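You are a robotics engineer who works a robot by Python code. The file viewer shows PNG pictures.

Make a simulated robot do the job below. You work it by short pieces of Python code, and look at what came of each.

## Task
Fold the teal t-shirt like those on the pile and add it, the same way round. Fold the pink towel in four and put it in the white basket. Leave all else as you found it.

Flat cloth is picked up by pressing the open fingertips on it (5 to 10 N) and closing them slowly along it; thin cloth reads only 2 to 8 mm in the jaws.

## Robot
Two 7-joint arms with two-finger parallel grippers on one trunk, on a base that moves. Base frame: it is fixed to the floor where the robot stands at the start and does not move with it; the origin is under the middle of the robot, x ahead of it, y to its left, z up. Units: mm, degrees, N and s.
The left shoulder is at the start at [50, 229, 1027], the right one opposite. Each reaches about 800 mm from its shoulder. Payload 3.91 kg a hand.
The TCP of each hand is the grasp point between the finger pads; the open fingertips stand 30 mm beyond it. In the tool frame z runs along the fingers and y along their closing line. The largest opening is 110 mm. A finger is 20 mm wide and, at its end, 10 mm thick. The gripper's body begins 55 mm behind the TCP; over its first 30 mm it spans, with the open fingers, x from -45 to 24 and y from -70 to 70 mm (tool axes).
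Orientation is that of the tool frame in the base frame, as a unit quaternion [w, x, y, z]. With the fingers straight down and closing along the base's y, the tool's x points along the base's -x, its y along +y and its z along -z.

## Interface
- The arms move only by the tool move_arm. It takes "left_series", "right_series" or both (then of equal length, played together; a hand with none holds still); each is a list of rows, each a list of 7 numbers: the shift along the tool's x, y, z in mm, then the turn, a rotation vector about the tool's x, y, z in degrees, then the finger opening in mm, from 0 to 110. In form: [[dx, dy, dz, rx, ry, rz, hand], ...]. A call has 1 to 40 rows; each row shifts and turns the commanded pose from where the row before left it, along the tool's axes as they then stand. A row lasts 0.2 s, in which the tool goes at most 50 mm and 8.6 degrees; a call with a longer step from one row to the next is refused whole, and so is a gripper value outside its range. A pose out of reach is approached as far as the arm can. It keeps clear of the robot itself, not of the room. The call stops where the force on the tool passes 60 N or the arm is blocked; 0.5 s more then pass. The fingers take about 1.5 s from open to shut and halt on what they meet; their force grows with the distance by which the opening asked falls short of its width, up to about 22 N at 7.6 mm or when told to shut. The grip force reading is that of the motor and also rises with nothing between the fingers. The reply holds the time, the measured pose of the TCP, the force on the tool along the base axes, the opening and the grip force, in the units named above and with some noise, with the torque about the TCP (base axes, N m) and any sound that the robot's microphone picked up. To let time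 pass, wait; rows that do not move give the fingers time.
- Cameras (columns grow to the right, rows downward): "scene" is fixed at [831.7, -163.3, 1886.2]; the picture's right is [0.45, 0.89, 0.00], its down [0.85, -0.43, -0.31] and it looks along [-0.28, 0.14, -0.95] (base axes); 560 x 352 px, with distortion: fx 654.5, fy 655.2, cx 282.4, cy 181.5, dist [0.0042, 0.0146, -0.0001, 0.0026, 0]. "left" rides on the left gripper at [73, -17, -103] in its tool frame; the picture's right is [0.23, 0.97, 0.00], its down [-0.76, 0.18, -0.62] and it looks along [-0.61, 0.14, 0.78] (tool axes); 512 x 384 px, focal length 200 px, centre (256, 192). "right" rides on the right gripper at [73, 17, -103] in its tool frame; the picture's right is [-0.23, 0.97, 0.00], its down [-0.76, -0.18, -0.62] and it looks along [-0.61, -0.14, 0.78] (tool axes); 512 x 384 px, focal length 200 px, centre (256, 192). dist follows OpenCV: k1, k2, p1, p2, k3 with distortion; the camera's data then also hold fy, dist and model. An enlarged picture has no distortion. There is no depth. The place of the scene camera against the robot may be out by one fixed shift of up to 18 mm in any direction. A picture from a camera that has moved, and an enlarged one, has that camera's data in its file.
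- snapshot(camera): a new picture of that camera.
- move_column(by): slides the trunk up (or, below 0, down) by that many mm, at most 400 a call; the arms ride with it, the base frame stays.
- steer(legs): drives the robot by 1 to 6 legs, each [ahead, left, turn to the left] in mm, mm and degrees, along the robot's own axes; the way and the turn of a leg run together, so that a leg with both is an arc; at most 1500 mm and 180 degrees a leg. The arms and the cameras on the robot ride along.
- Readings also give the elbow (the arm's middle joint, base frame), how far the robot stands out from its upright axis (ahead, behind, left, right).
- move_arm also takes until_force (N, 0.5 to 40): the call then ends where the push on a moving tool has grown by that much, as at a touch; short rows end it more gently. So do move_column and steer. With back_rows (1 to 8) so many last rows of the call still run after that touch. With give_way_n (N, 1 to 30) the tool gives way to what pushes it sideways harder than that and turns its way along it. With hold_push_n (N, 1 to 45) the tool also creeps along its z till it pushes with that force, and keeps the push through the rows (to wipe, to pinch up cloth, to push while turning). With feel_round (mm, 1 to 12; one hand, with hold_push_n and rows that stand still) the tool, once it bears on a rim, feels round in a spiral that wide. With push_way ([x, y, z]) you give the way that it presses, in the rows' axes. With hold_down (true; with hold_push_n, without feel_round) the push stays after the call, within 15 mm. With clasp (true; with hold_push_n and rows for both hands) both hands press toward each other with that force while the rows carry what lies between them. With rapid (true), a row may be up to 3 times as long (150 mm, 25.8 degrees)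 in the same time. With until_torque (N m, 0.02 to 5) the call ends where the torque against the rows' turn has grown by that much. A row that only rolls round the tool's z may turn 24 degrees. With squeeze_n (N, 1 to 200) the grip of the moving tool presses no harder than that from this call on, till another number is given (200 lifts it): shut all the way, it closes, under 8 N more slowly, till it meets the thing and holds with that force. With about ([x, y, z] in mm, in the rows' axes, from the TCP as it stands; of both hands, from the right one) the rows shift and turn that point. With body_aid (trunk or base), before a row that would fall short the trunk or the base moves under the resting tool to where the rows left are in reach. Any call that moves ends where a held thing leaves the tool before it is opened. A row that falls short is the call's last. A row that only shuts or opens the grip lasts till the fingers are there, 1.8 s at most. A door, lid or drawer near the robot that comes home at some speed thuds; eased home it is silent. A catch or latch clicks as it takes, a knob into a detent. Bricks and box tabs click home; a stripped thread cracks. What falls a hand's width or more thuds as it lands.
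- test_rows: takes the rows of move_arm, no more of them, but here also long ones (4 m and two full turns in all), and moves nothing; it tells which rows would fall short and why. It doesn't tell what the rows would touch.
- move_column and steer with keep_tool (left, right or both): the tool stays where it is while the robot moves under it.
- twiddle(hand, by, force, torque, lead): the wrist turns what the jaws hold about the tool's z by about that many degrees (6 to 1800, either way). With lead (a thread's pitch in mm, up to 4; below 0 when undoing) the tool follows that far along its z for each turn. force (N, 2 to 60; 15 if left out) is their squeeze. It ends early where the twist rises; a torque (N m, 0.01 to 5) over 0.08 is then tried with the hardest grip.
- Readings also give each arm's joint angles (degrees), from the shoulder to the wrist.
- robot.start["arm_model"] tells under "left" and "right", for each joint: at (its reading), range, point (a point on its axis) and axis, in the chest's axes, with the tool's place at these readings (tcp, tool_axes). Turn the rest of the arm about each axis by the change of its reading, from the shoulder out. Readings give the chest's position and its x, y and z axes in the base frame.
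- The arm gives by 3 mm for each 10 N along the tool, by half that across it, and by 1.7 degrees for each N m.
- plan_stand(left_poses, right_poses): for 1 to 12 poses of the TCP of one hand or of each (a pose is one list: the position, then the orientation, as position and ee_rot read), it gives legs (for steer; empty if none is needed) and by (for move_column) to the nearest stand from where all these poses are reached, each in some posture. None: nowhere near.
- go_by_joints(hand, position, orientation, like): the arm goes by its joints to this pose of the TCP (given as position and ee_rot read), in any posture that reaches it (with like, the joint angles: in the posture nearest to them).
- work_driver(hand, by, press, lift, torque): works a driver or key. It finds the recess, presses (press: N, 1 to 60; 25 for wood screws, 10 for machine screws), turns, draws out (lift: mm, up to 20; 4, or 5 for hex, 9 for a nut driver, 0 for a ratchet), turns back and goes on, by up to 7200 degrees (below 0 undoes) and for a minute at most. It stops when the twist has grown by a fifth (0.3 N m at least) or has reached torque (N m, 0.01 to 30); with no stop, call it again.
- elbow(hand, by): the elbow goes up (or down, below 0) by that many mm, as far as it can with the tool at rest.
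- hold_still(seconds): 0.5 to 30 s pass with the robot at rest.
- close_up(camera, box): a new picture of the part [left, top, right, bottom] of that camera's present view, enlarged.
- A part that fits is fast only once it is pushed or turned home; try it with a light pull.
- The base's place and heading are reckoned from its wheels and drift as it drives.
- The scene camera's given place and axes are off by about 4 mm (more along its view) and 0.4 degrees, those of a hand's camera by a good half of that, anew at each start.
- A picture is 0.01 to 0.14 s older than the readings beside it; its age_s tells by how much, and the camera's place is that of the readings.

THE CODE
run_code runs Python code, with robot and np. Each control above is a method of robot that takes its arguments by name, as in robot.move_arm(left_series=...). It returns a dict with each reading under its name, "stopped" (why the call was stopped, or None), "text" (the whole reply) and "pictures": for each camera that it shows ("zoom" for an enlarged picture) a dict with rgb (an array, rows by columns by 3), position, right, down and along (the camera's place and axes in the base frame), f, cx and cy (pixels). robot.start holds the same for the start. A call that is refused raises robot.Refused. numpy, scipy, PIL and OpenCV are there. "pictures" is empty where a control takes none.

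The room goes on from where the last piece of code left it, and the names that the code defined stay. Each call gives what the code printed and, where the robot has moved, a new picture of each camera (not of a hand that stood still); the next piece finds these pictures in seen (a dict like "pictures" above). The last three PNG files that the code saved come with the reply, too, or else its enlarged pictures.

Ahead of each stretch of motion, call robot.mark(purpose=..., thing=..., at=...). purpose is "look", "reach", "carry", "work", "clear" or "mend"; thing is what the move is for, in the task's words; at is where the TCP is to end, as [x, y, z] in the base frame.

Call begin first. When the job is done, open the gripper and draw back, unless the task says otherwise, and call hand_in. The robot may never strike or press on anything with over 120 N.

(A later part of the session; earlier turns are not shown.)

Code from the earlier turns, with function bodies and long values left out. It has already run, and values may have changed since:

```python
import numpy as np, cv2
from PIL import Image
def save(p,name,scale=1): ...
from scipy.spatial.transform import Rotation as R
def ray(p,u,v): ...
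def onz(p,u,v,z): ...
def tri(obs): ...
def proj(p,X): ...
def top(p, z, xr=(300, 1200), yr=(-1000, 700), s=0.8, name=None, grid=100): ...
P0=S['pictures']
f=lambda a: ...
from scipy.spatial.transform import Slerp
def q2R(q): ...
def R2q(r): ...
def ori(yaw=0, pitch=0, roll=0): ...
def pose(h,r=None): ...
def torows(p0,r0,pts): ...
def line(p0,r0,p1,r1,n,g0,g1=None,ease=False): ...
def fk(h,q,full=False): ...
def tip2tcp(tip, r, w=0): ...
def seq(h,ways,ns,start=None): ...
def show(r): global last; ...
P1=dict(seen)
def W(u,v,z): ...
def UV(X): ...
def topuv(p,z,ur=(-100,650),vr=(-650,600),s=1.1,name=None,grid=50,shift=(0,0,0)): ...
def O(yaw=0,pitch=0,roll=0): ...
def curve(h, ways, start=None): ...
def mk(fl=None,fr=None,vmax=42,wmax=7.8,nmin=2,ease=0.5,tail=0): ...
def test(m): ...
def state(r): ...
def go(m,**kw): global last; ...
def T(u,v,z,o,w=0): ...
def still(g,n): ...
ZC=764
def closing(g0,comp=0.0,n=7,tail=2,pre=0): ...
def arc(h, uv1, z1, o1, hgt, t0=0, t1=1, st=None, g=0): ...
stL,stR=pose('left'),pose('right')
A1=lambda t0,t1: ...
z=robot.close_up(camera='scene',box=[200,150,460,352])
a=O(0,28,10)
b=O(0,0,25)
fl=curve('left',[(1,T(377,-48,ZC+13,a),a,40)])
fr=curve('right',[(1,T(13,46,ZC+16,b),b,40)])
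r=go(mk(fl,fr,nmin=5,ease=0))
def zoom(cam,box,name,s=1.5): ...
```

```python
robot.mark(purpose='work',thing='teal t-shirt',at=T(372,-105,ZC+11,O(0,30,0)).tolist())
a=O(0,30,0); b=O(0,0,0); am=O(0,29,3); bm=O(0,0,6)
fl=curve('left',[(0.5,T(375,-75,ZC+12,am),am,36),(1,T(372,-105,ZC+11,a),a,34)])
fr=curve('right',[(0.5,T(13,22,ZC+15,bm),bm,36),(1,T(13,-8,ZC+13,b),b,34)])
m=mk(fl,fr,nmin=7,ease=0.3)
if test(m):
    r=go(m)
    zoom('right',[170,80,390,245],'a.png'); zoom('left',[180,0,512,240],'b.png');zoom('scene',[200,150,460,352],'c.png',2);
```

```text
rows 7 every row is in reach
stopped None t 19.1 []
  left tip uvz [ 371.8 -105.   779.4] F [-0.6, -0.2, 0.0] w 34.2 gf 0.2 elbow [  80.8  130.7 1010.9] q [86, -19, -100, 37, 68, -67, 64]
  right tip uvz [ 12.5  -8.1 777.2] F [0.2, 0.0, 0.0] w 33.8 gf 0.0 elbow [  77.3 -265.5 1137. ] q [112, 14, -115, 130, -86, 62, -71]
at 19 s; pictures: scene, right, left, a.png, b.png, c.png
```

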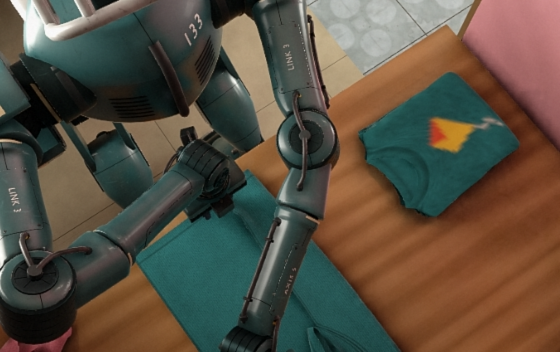

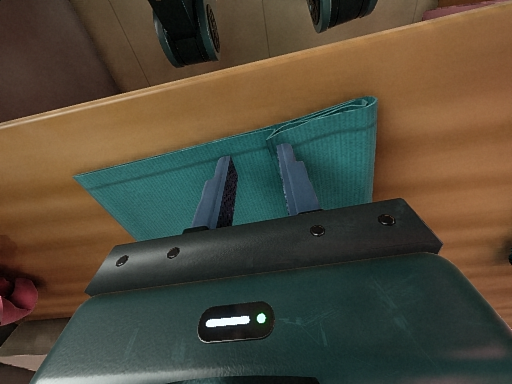

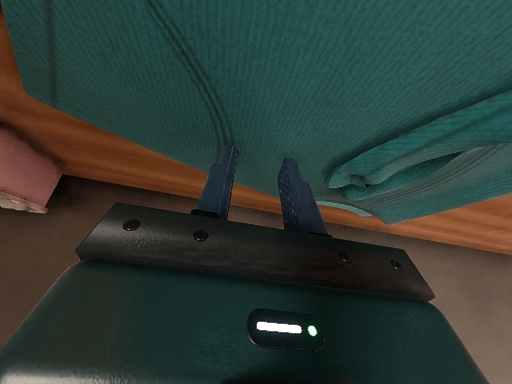

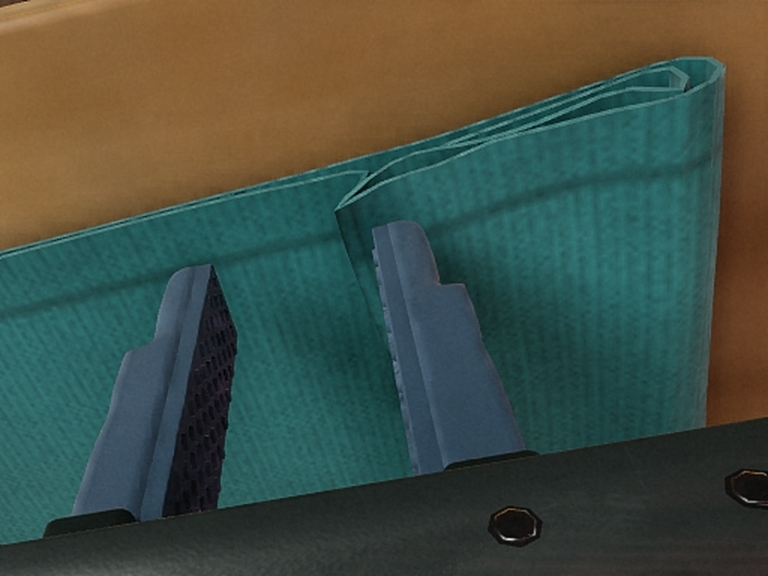

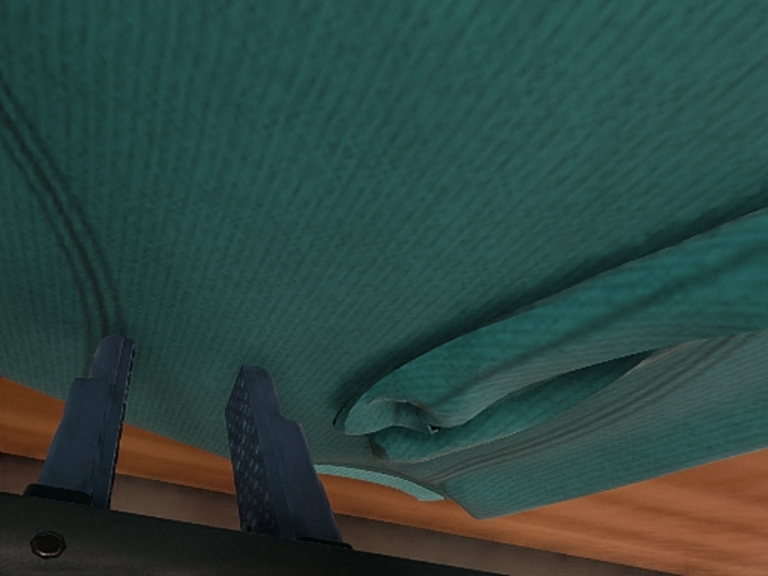

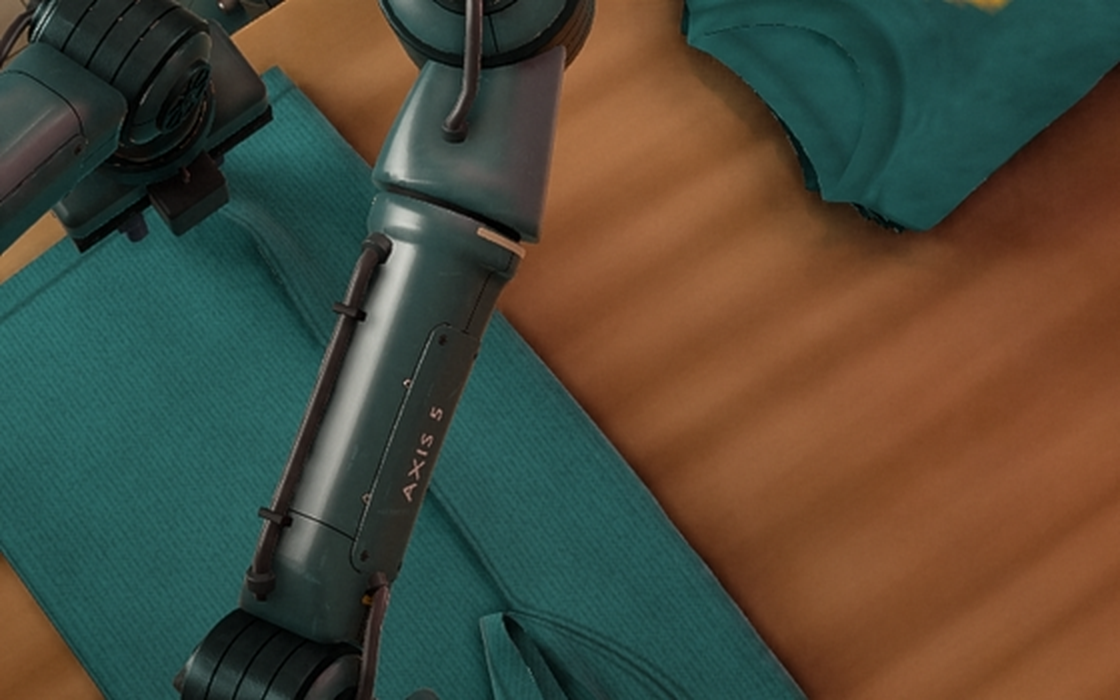

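```python
P3=dict(seen)
SH=np.array([19,-6,0.])
topuv(P3['left'],768,(230,560),(-320,150),2.4,name='a.png');topuv(P3['scene'],762,(-60,480),(-250,250),1.8,name='b.png',shift=SH)
zoom('left',[310,60,512,215],'c.png',2);
```

```text
at 19 s; pictures: a.png, b.png, c.png
```

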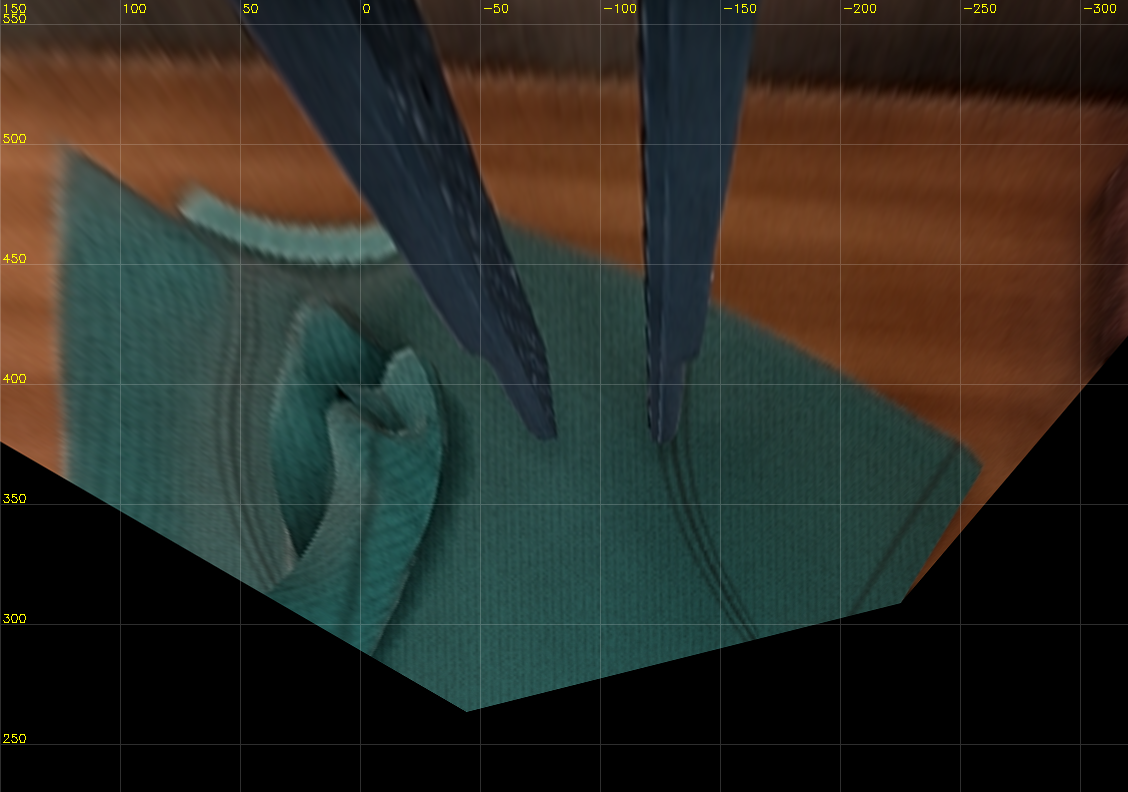

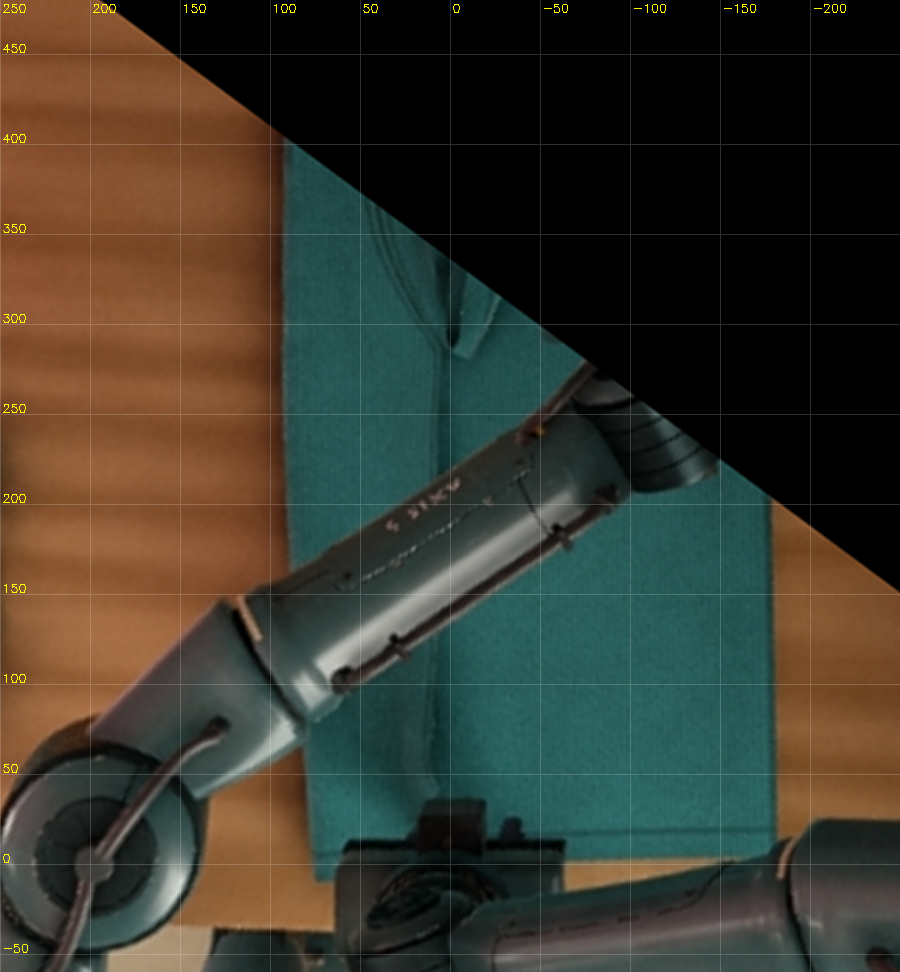

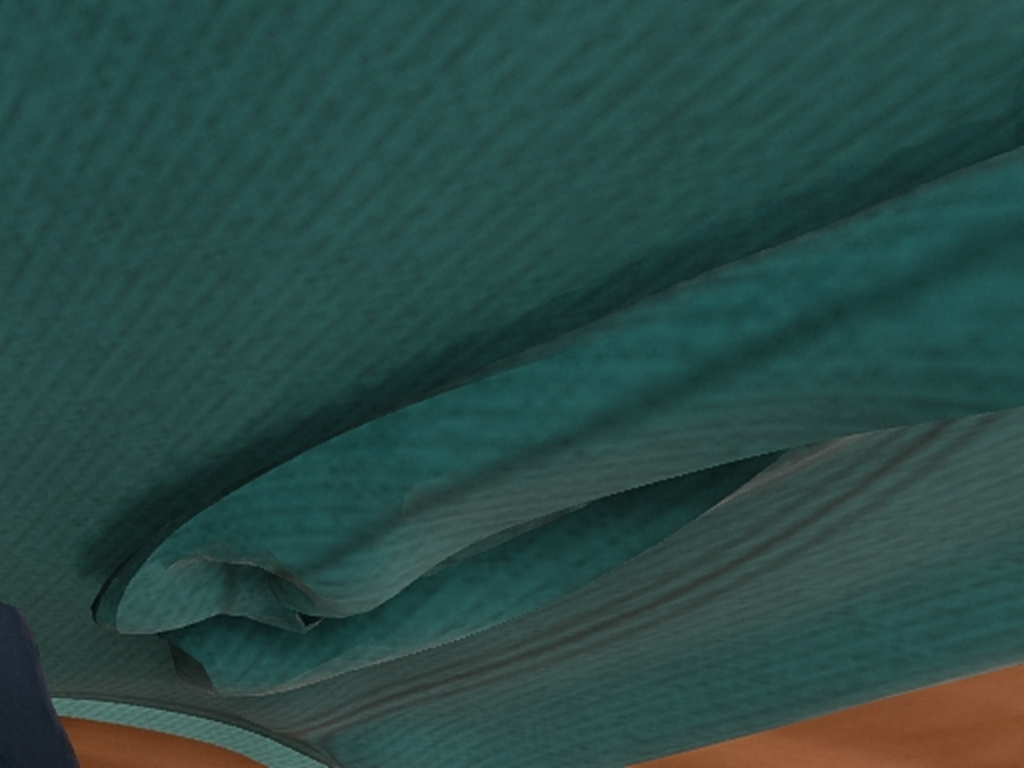

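```python
topuv(P3['right'],764,(-70,120),(-230,150),3.2,name='a.png')
zoom('right',[245,85,385,165],'b.png',2);
print(UV(onz(P3['right'],74,176,762)),UV(onz(P3['right'],377,98,766)))
```

```text
[  -1.  -171.3  762. ] [ -9.3  79.9 766. ]
at 19 s; pictures: a.png, b.png
```

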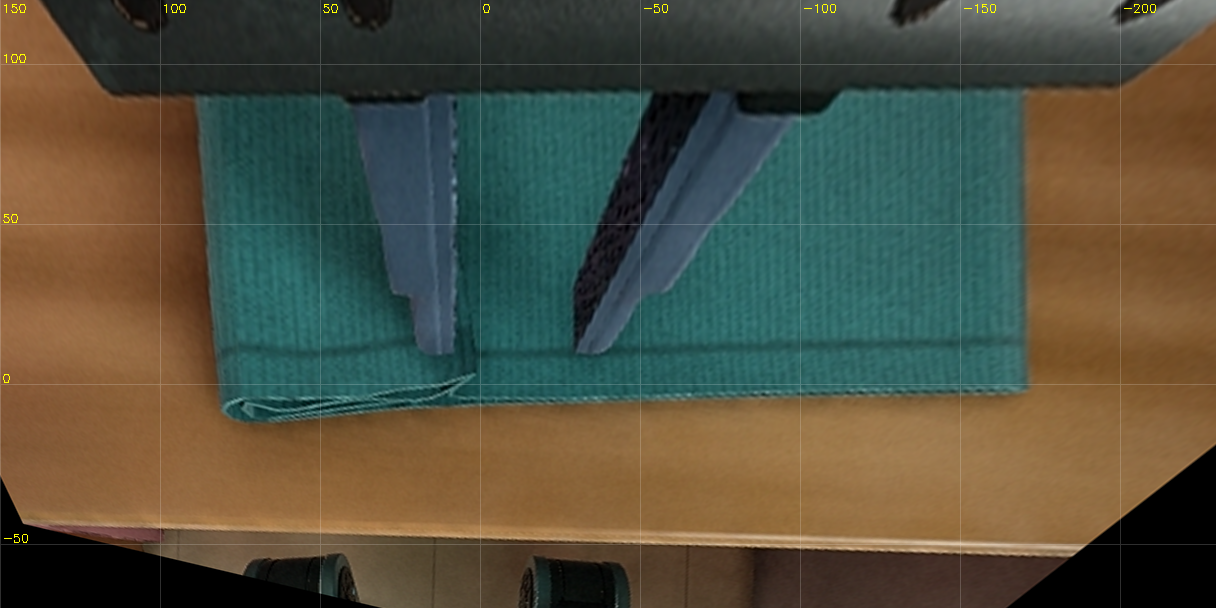

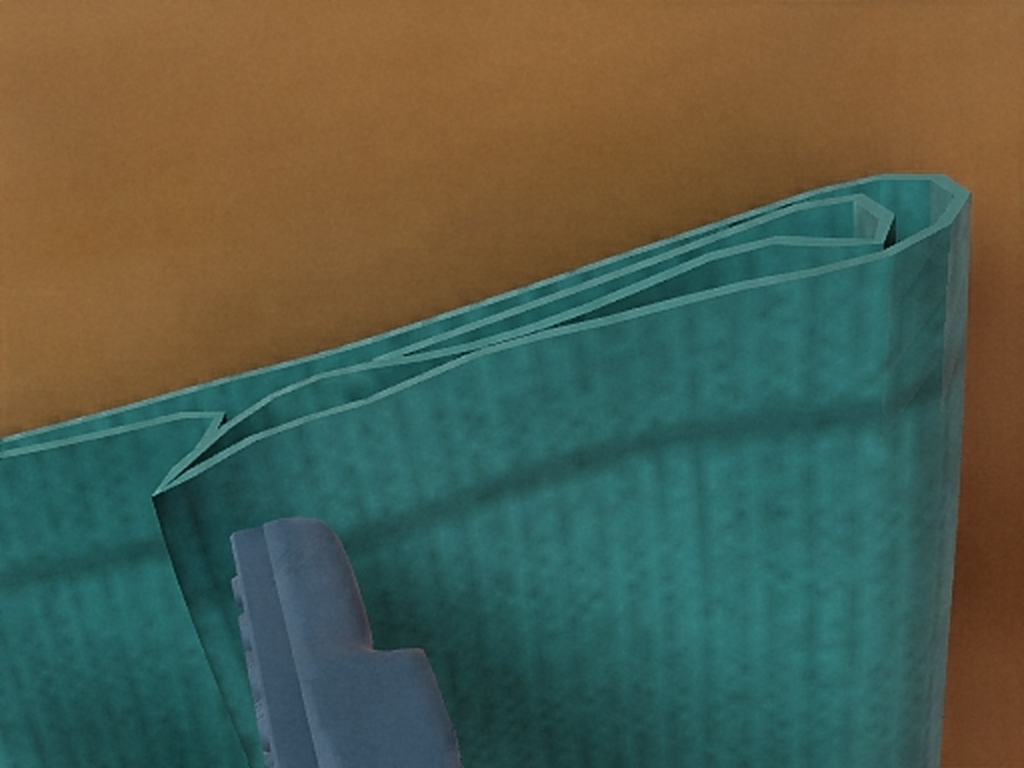

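```python
zb=zoom('left',[0,100,130,230],'a.png',2)
im=Image.fromarray(np.asarray(P1['right']['rgb'])[180:270,80:260]).resize((1260,630),Image.LANCZOS); im.save('b.png')
im=Image.fromarray(np.asarray(P0['left']['rgb'])[200:320,0:120]).resize((840,840),Image.LANCZOS); im.save('c.png')
print(UV(onz(P3['left'],62,172,756)))
for z in (820,850,880,910): print(z,UV(onz(P3['left'],47,212,z)),UV(onz(P0['left'],48,291,z)),UV(onz(P0['left'],0,251,z)),UV(onz(P1['right'],212,221,z)))
h='right';p,o=pose(h)
for yy in (-17,17):
    print([np.round(proj(P3['right'],p+o.apply([10,yy,zz]))[:2],1) for zz in (30,35,40)])
```

```text
[ 545.1 -355.4  756. ]
820 [ 503.6 -317.5  820. ] [ 518.5 -339.7  820. ] [ 316.6 -334.9  820. ] [ 284.2 -328.5  820. ]
850 [ 297.4 -163.7  850. ] [ 450.2 -277.1  850. ] [ 269.7 -272.8  850. ] [ 255.3 -311.7  850. ]
880 [ 91.1  -9.9 880. ] [ 381.8 -214.5  880. ] [ 222.8 -210.8  880. ] [ 226.4 -294.8  880. ]
910 [-115.1  143.9  910. ] [ 313.4 -151.9  910. ] [ 175.8 -148.7  910. ] [ 197.5 -278.   910. ]
[array([230.5, 153.8]), array([231.2, 150.7]), array([231.8, 147.7])]
[array([276.2, 143.9]), array([275.6, 141. ]), array([275.1, 138.2])]
at 19 s; pictures: a.png, b.png, c.png
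```

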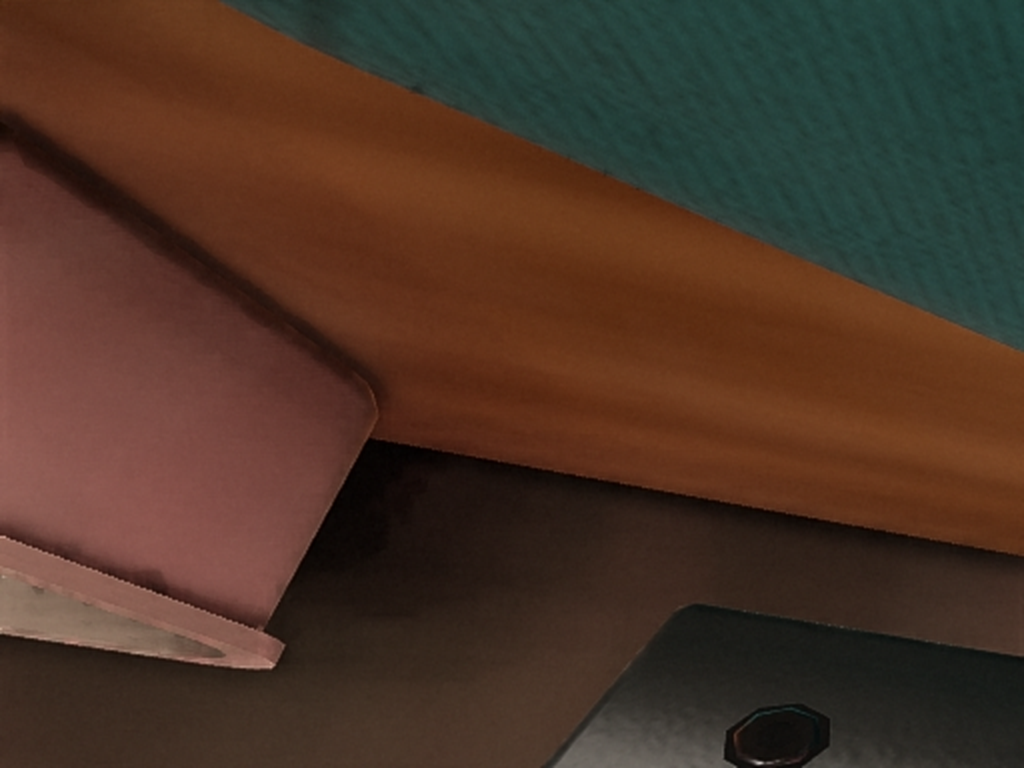

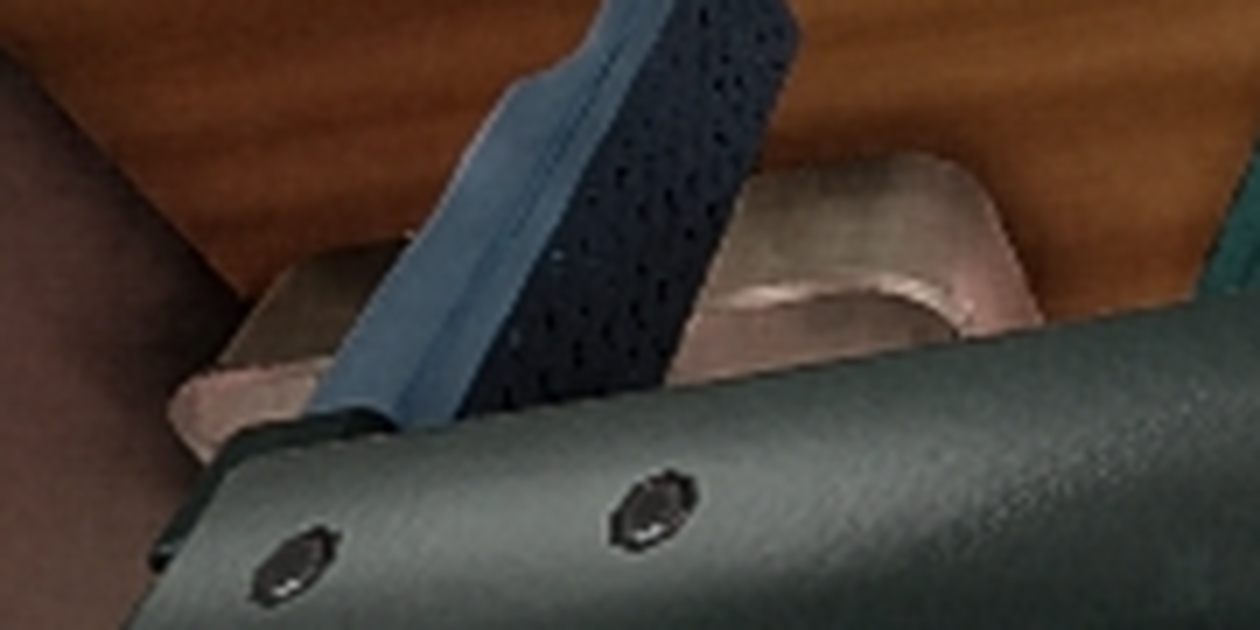

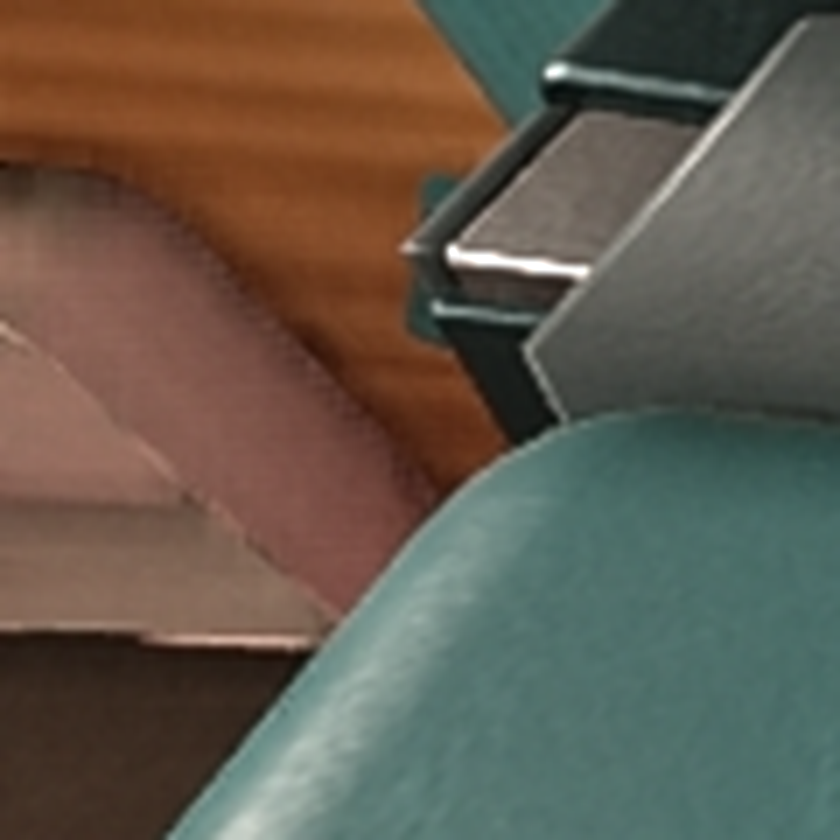

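```python
oS=O(0,8); a=O(0,27,0)
fl=curve('left',[(0.25,T(376,-95,ZC+50,a),a,20),(0.7,T(392,42,ZC+50,a),a,0),(1,T(394,50,ZC+9,a),a,0)])
fr=curve('right',[(0.25,T(40,-40,ZC+70,O()),O(),38),(0.7,T(270,-230,ZC+90,O(0,6)),O(0,6),42),(1,T(366,-243,ZC+30,oS),oS,42)])
m=mk(fl,fr,vmax=45)
if test(m):
    robot.mark(purpose='reach',thing='teal t-shirt',at=T(394,50,ZC+9,a).tolist())
    r=go(m)
    zoom('left',[100,20,380,230],'a.png',2); zoom('right',[0,0,400,300],'b.png',2);
```

```text
rows 24 every row is in reach
stopped None t 24.5 []
  left tip uvz [394.4  49.8 777.4] F [-0.5, 0.2, -0.4] w 0.0 gf 15.3 elbow [ 106.1  279.6 1014. ] q [88, 9, -97, 63, 68, -68, 61]
  right tip uvz [ 366.5 -243.   793.5] F [-0.2, -0.5, 0.2] w 42.8 gf 0.2 elbow [  62.2 -350.8 1067.9] q [100, 31, -114, 60, -76, 71, -154]
at 25 s; pictures: scene, right, left, a.png, b.png
```

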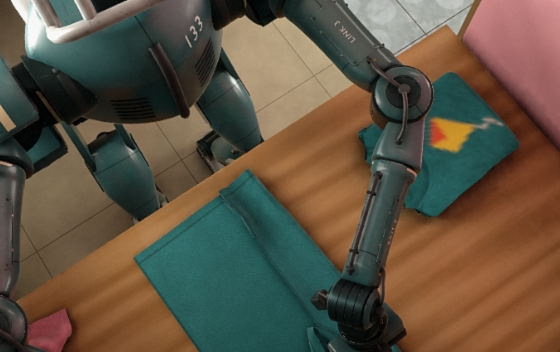

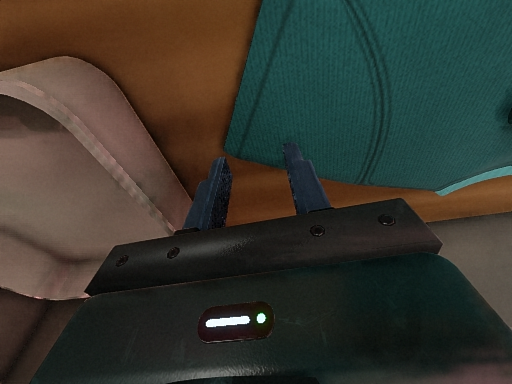

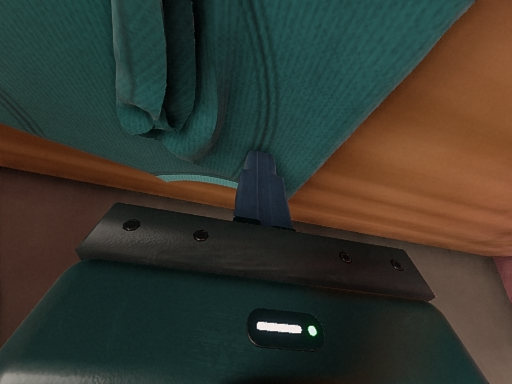

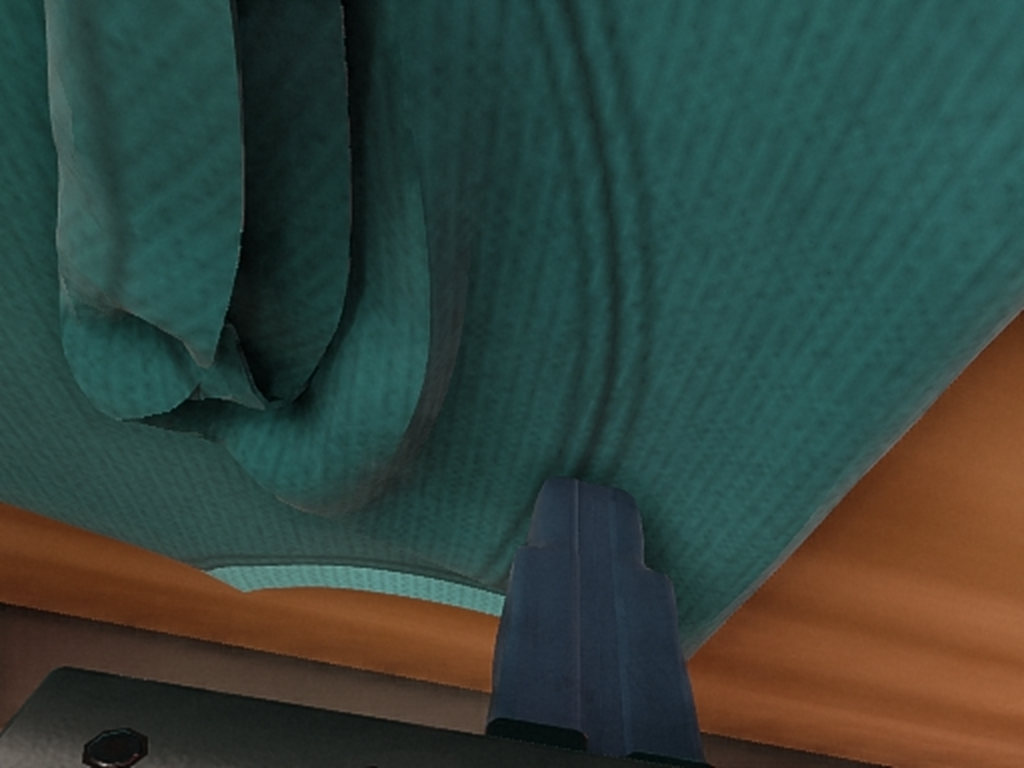

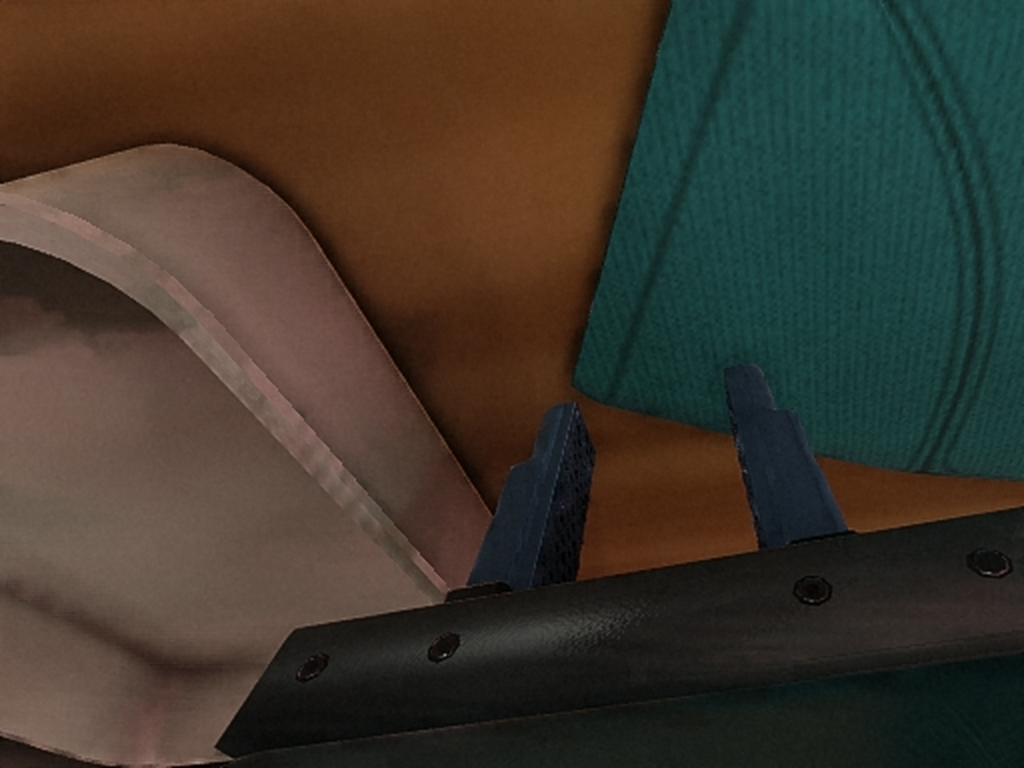

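```python
a=O(0,29,0)
fl=curve('left',[(0.4,T(372,-5,ZC+8,a),a,0),(1,T(348,-88,ZC+6,a),a,0)])
m=mk(fl,None,vmax=18,ease=0.3)
if test(m):
    robot.mark(purpose='work',thing='teal t-shirt',at=T(348,-88,ZC+6,a).tolist())
    r=go(m)
    zoom('left',[200,0,512,230],'a.png',2); zoom('right',[380,40,512,220],'b.png',2);
```

```text
rows 10 every row is in reach
stopped None t 27.0 []
  left tip uvz [347.2 -88.1 775.9] F [-0.8, 0.5, 0.3] w 0.0 gf 15.4 elbow [  96.4  172.8 1012.1] q [88, -11, -100, 53, 66, -70, 72]
  right tip uvz [ 366.4 -243.1  793.9] F [0.0, -0.1, 0.1] w 42.8 gf 0.1 elbow [  61.2 -350.9 1067.1] q [100, 31, -114, 61, -76, 71, -154]
at 27 s; pictures: scene, left, a.png, b.png
```

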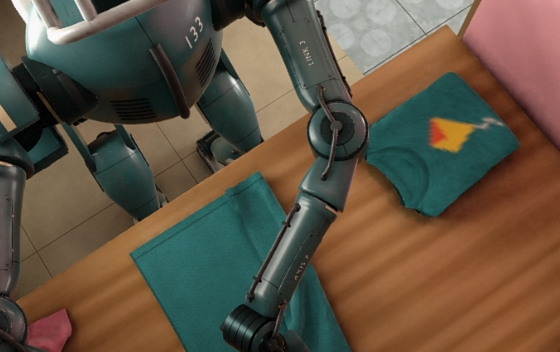

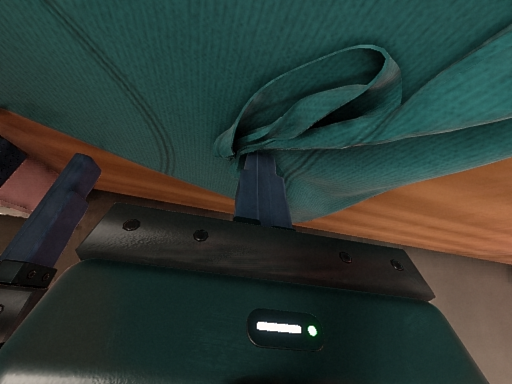

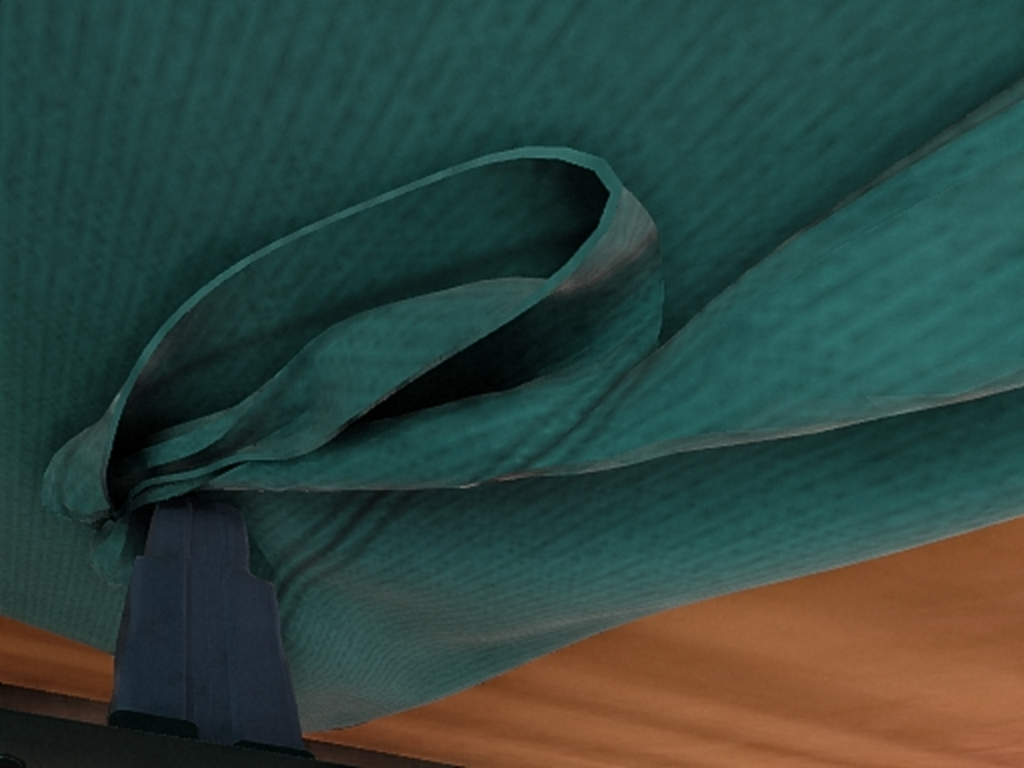

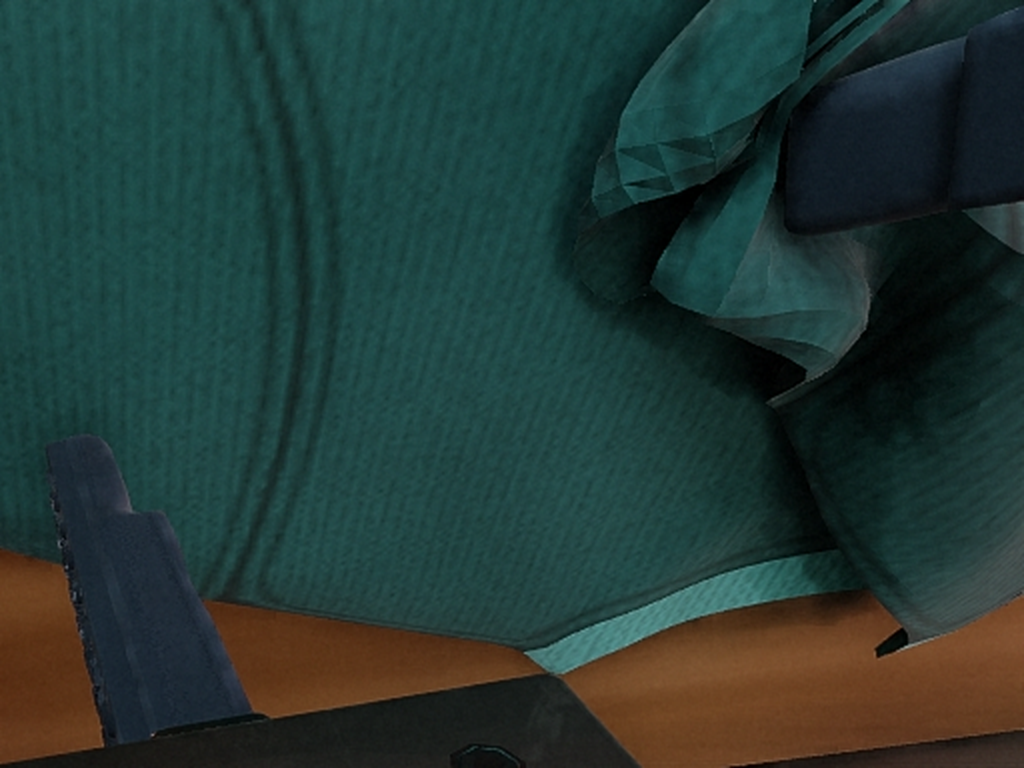

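```python
a=O(0,29,0); b=O(0,20,0)
fl=curve('left',[(0.3,T(345,-78,ZC+45,a),a,0),(1,T(330,30,ZC+150,b),b,70)])
m=mk(fl,None,vmax=35)
if test(m):
    robot.mark(purpose='mend',thing='teal t-shirt',at=T(330,30,ZC+150,b).tolist())
    r=go(m)
    P4={c:robot.snapshot(camera=c)['pictures'][c] for c in ('scene','left','right')}
    topuv(P4['left'],762,(150,600),(-320,250),2.0,name='a.png');topuv(P4['scene'],762,(-60,480),(-250,250),1.6,name='b.png',shift=SH)
    zoom('left',[100,0,380,210],'c.png',2);
```

```text
rows 8 every row is in reach
stopped None t 29.1 []
  left tip uvz [330.4  29.9 917.4] F [-0.5, 0.2, 0.1] w 70.6 gf 0.1 elbow [ 100.2  287.  1084. ] q [100, 10, -88, 72, 81, -87, 62]
  right tip uvz [ 366.4 -243.4  793.6] F [0.1, -0.6, 0.3] w 42.8 gf 0.1 elbow [  60.9 -351.1 1068. ] q [100, 31, -114, 61, -76, 71, -154]
at 29 s; pictures: scene, left, a.png, b.png, c.png
```

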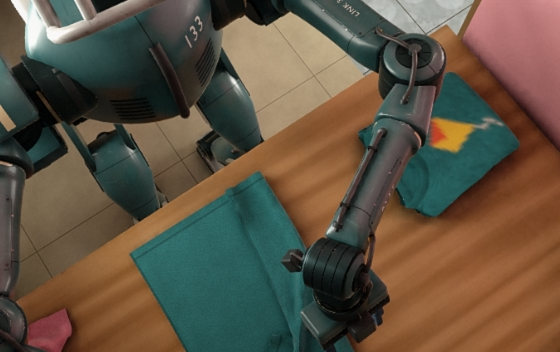

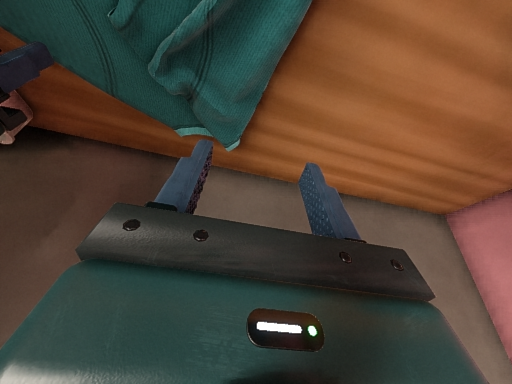

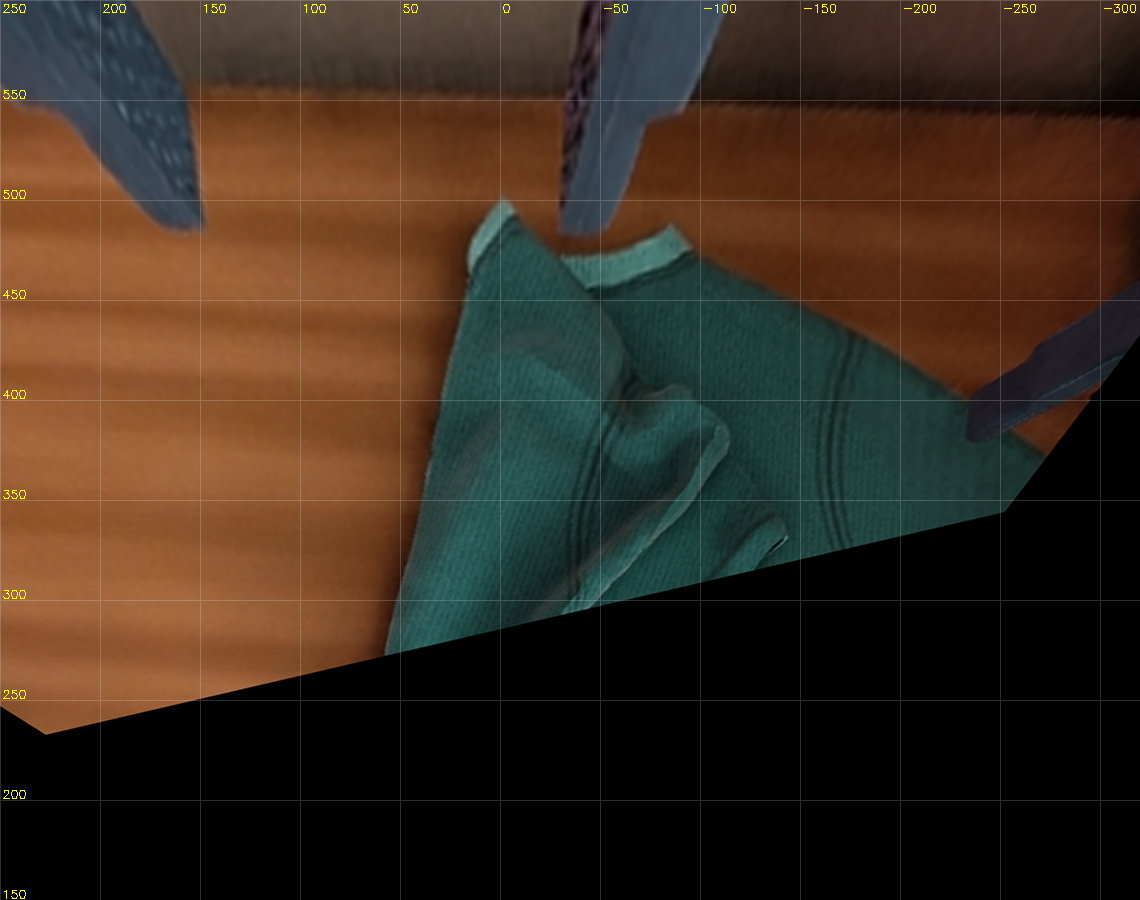

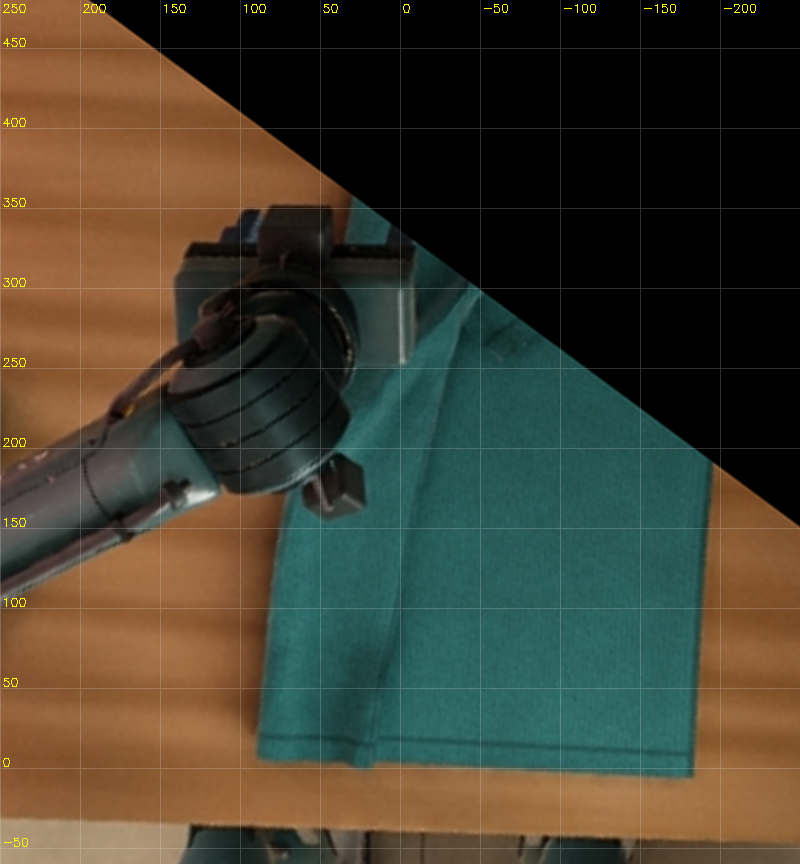

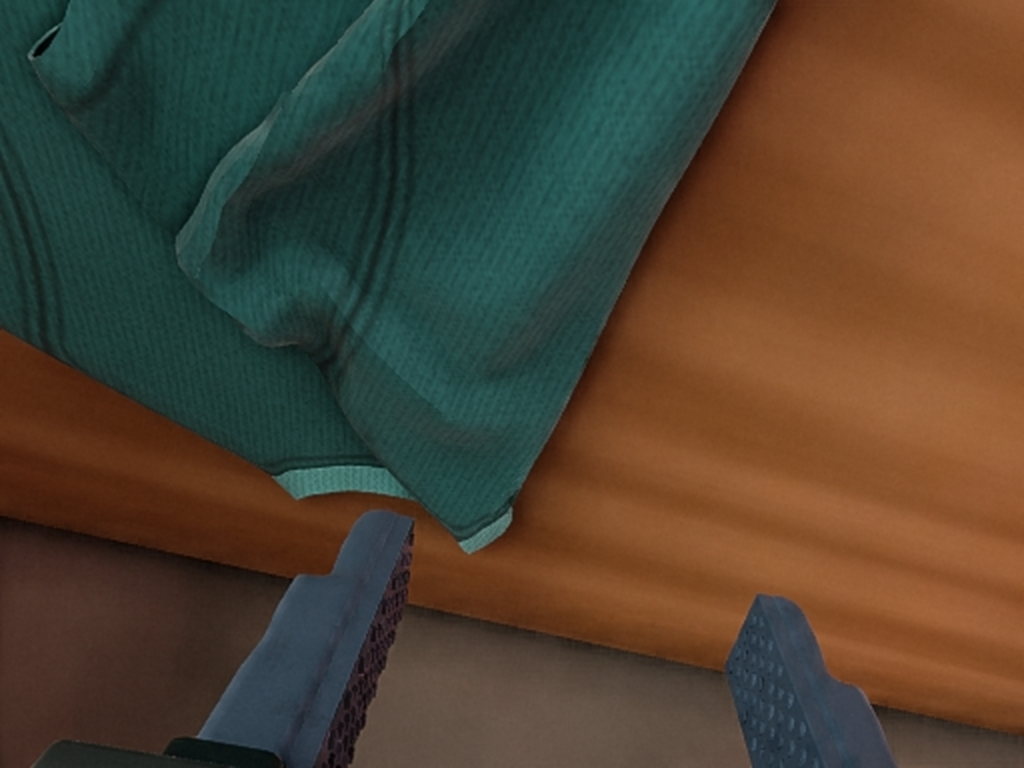

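```python
save(P4['right'],'a.png',2)
z4r=zoom('right',[372,0,512,105],'b.png',2); z4l=zoom('left',[80,0,220,105],'c.png',2)
```

```text
at 29 s; pictures: a.png, b.png, c.png
```

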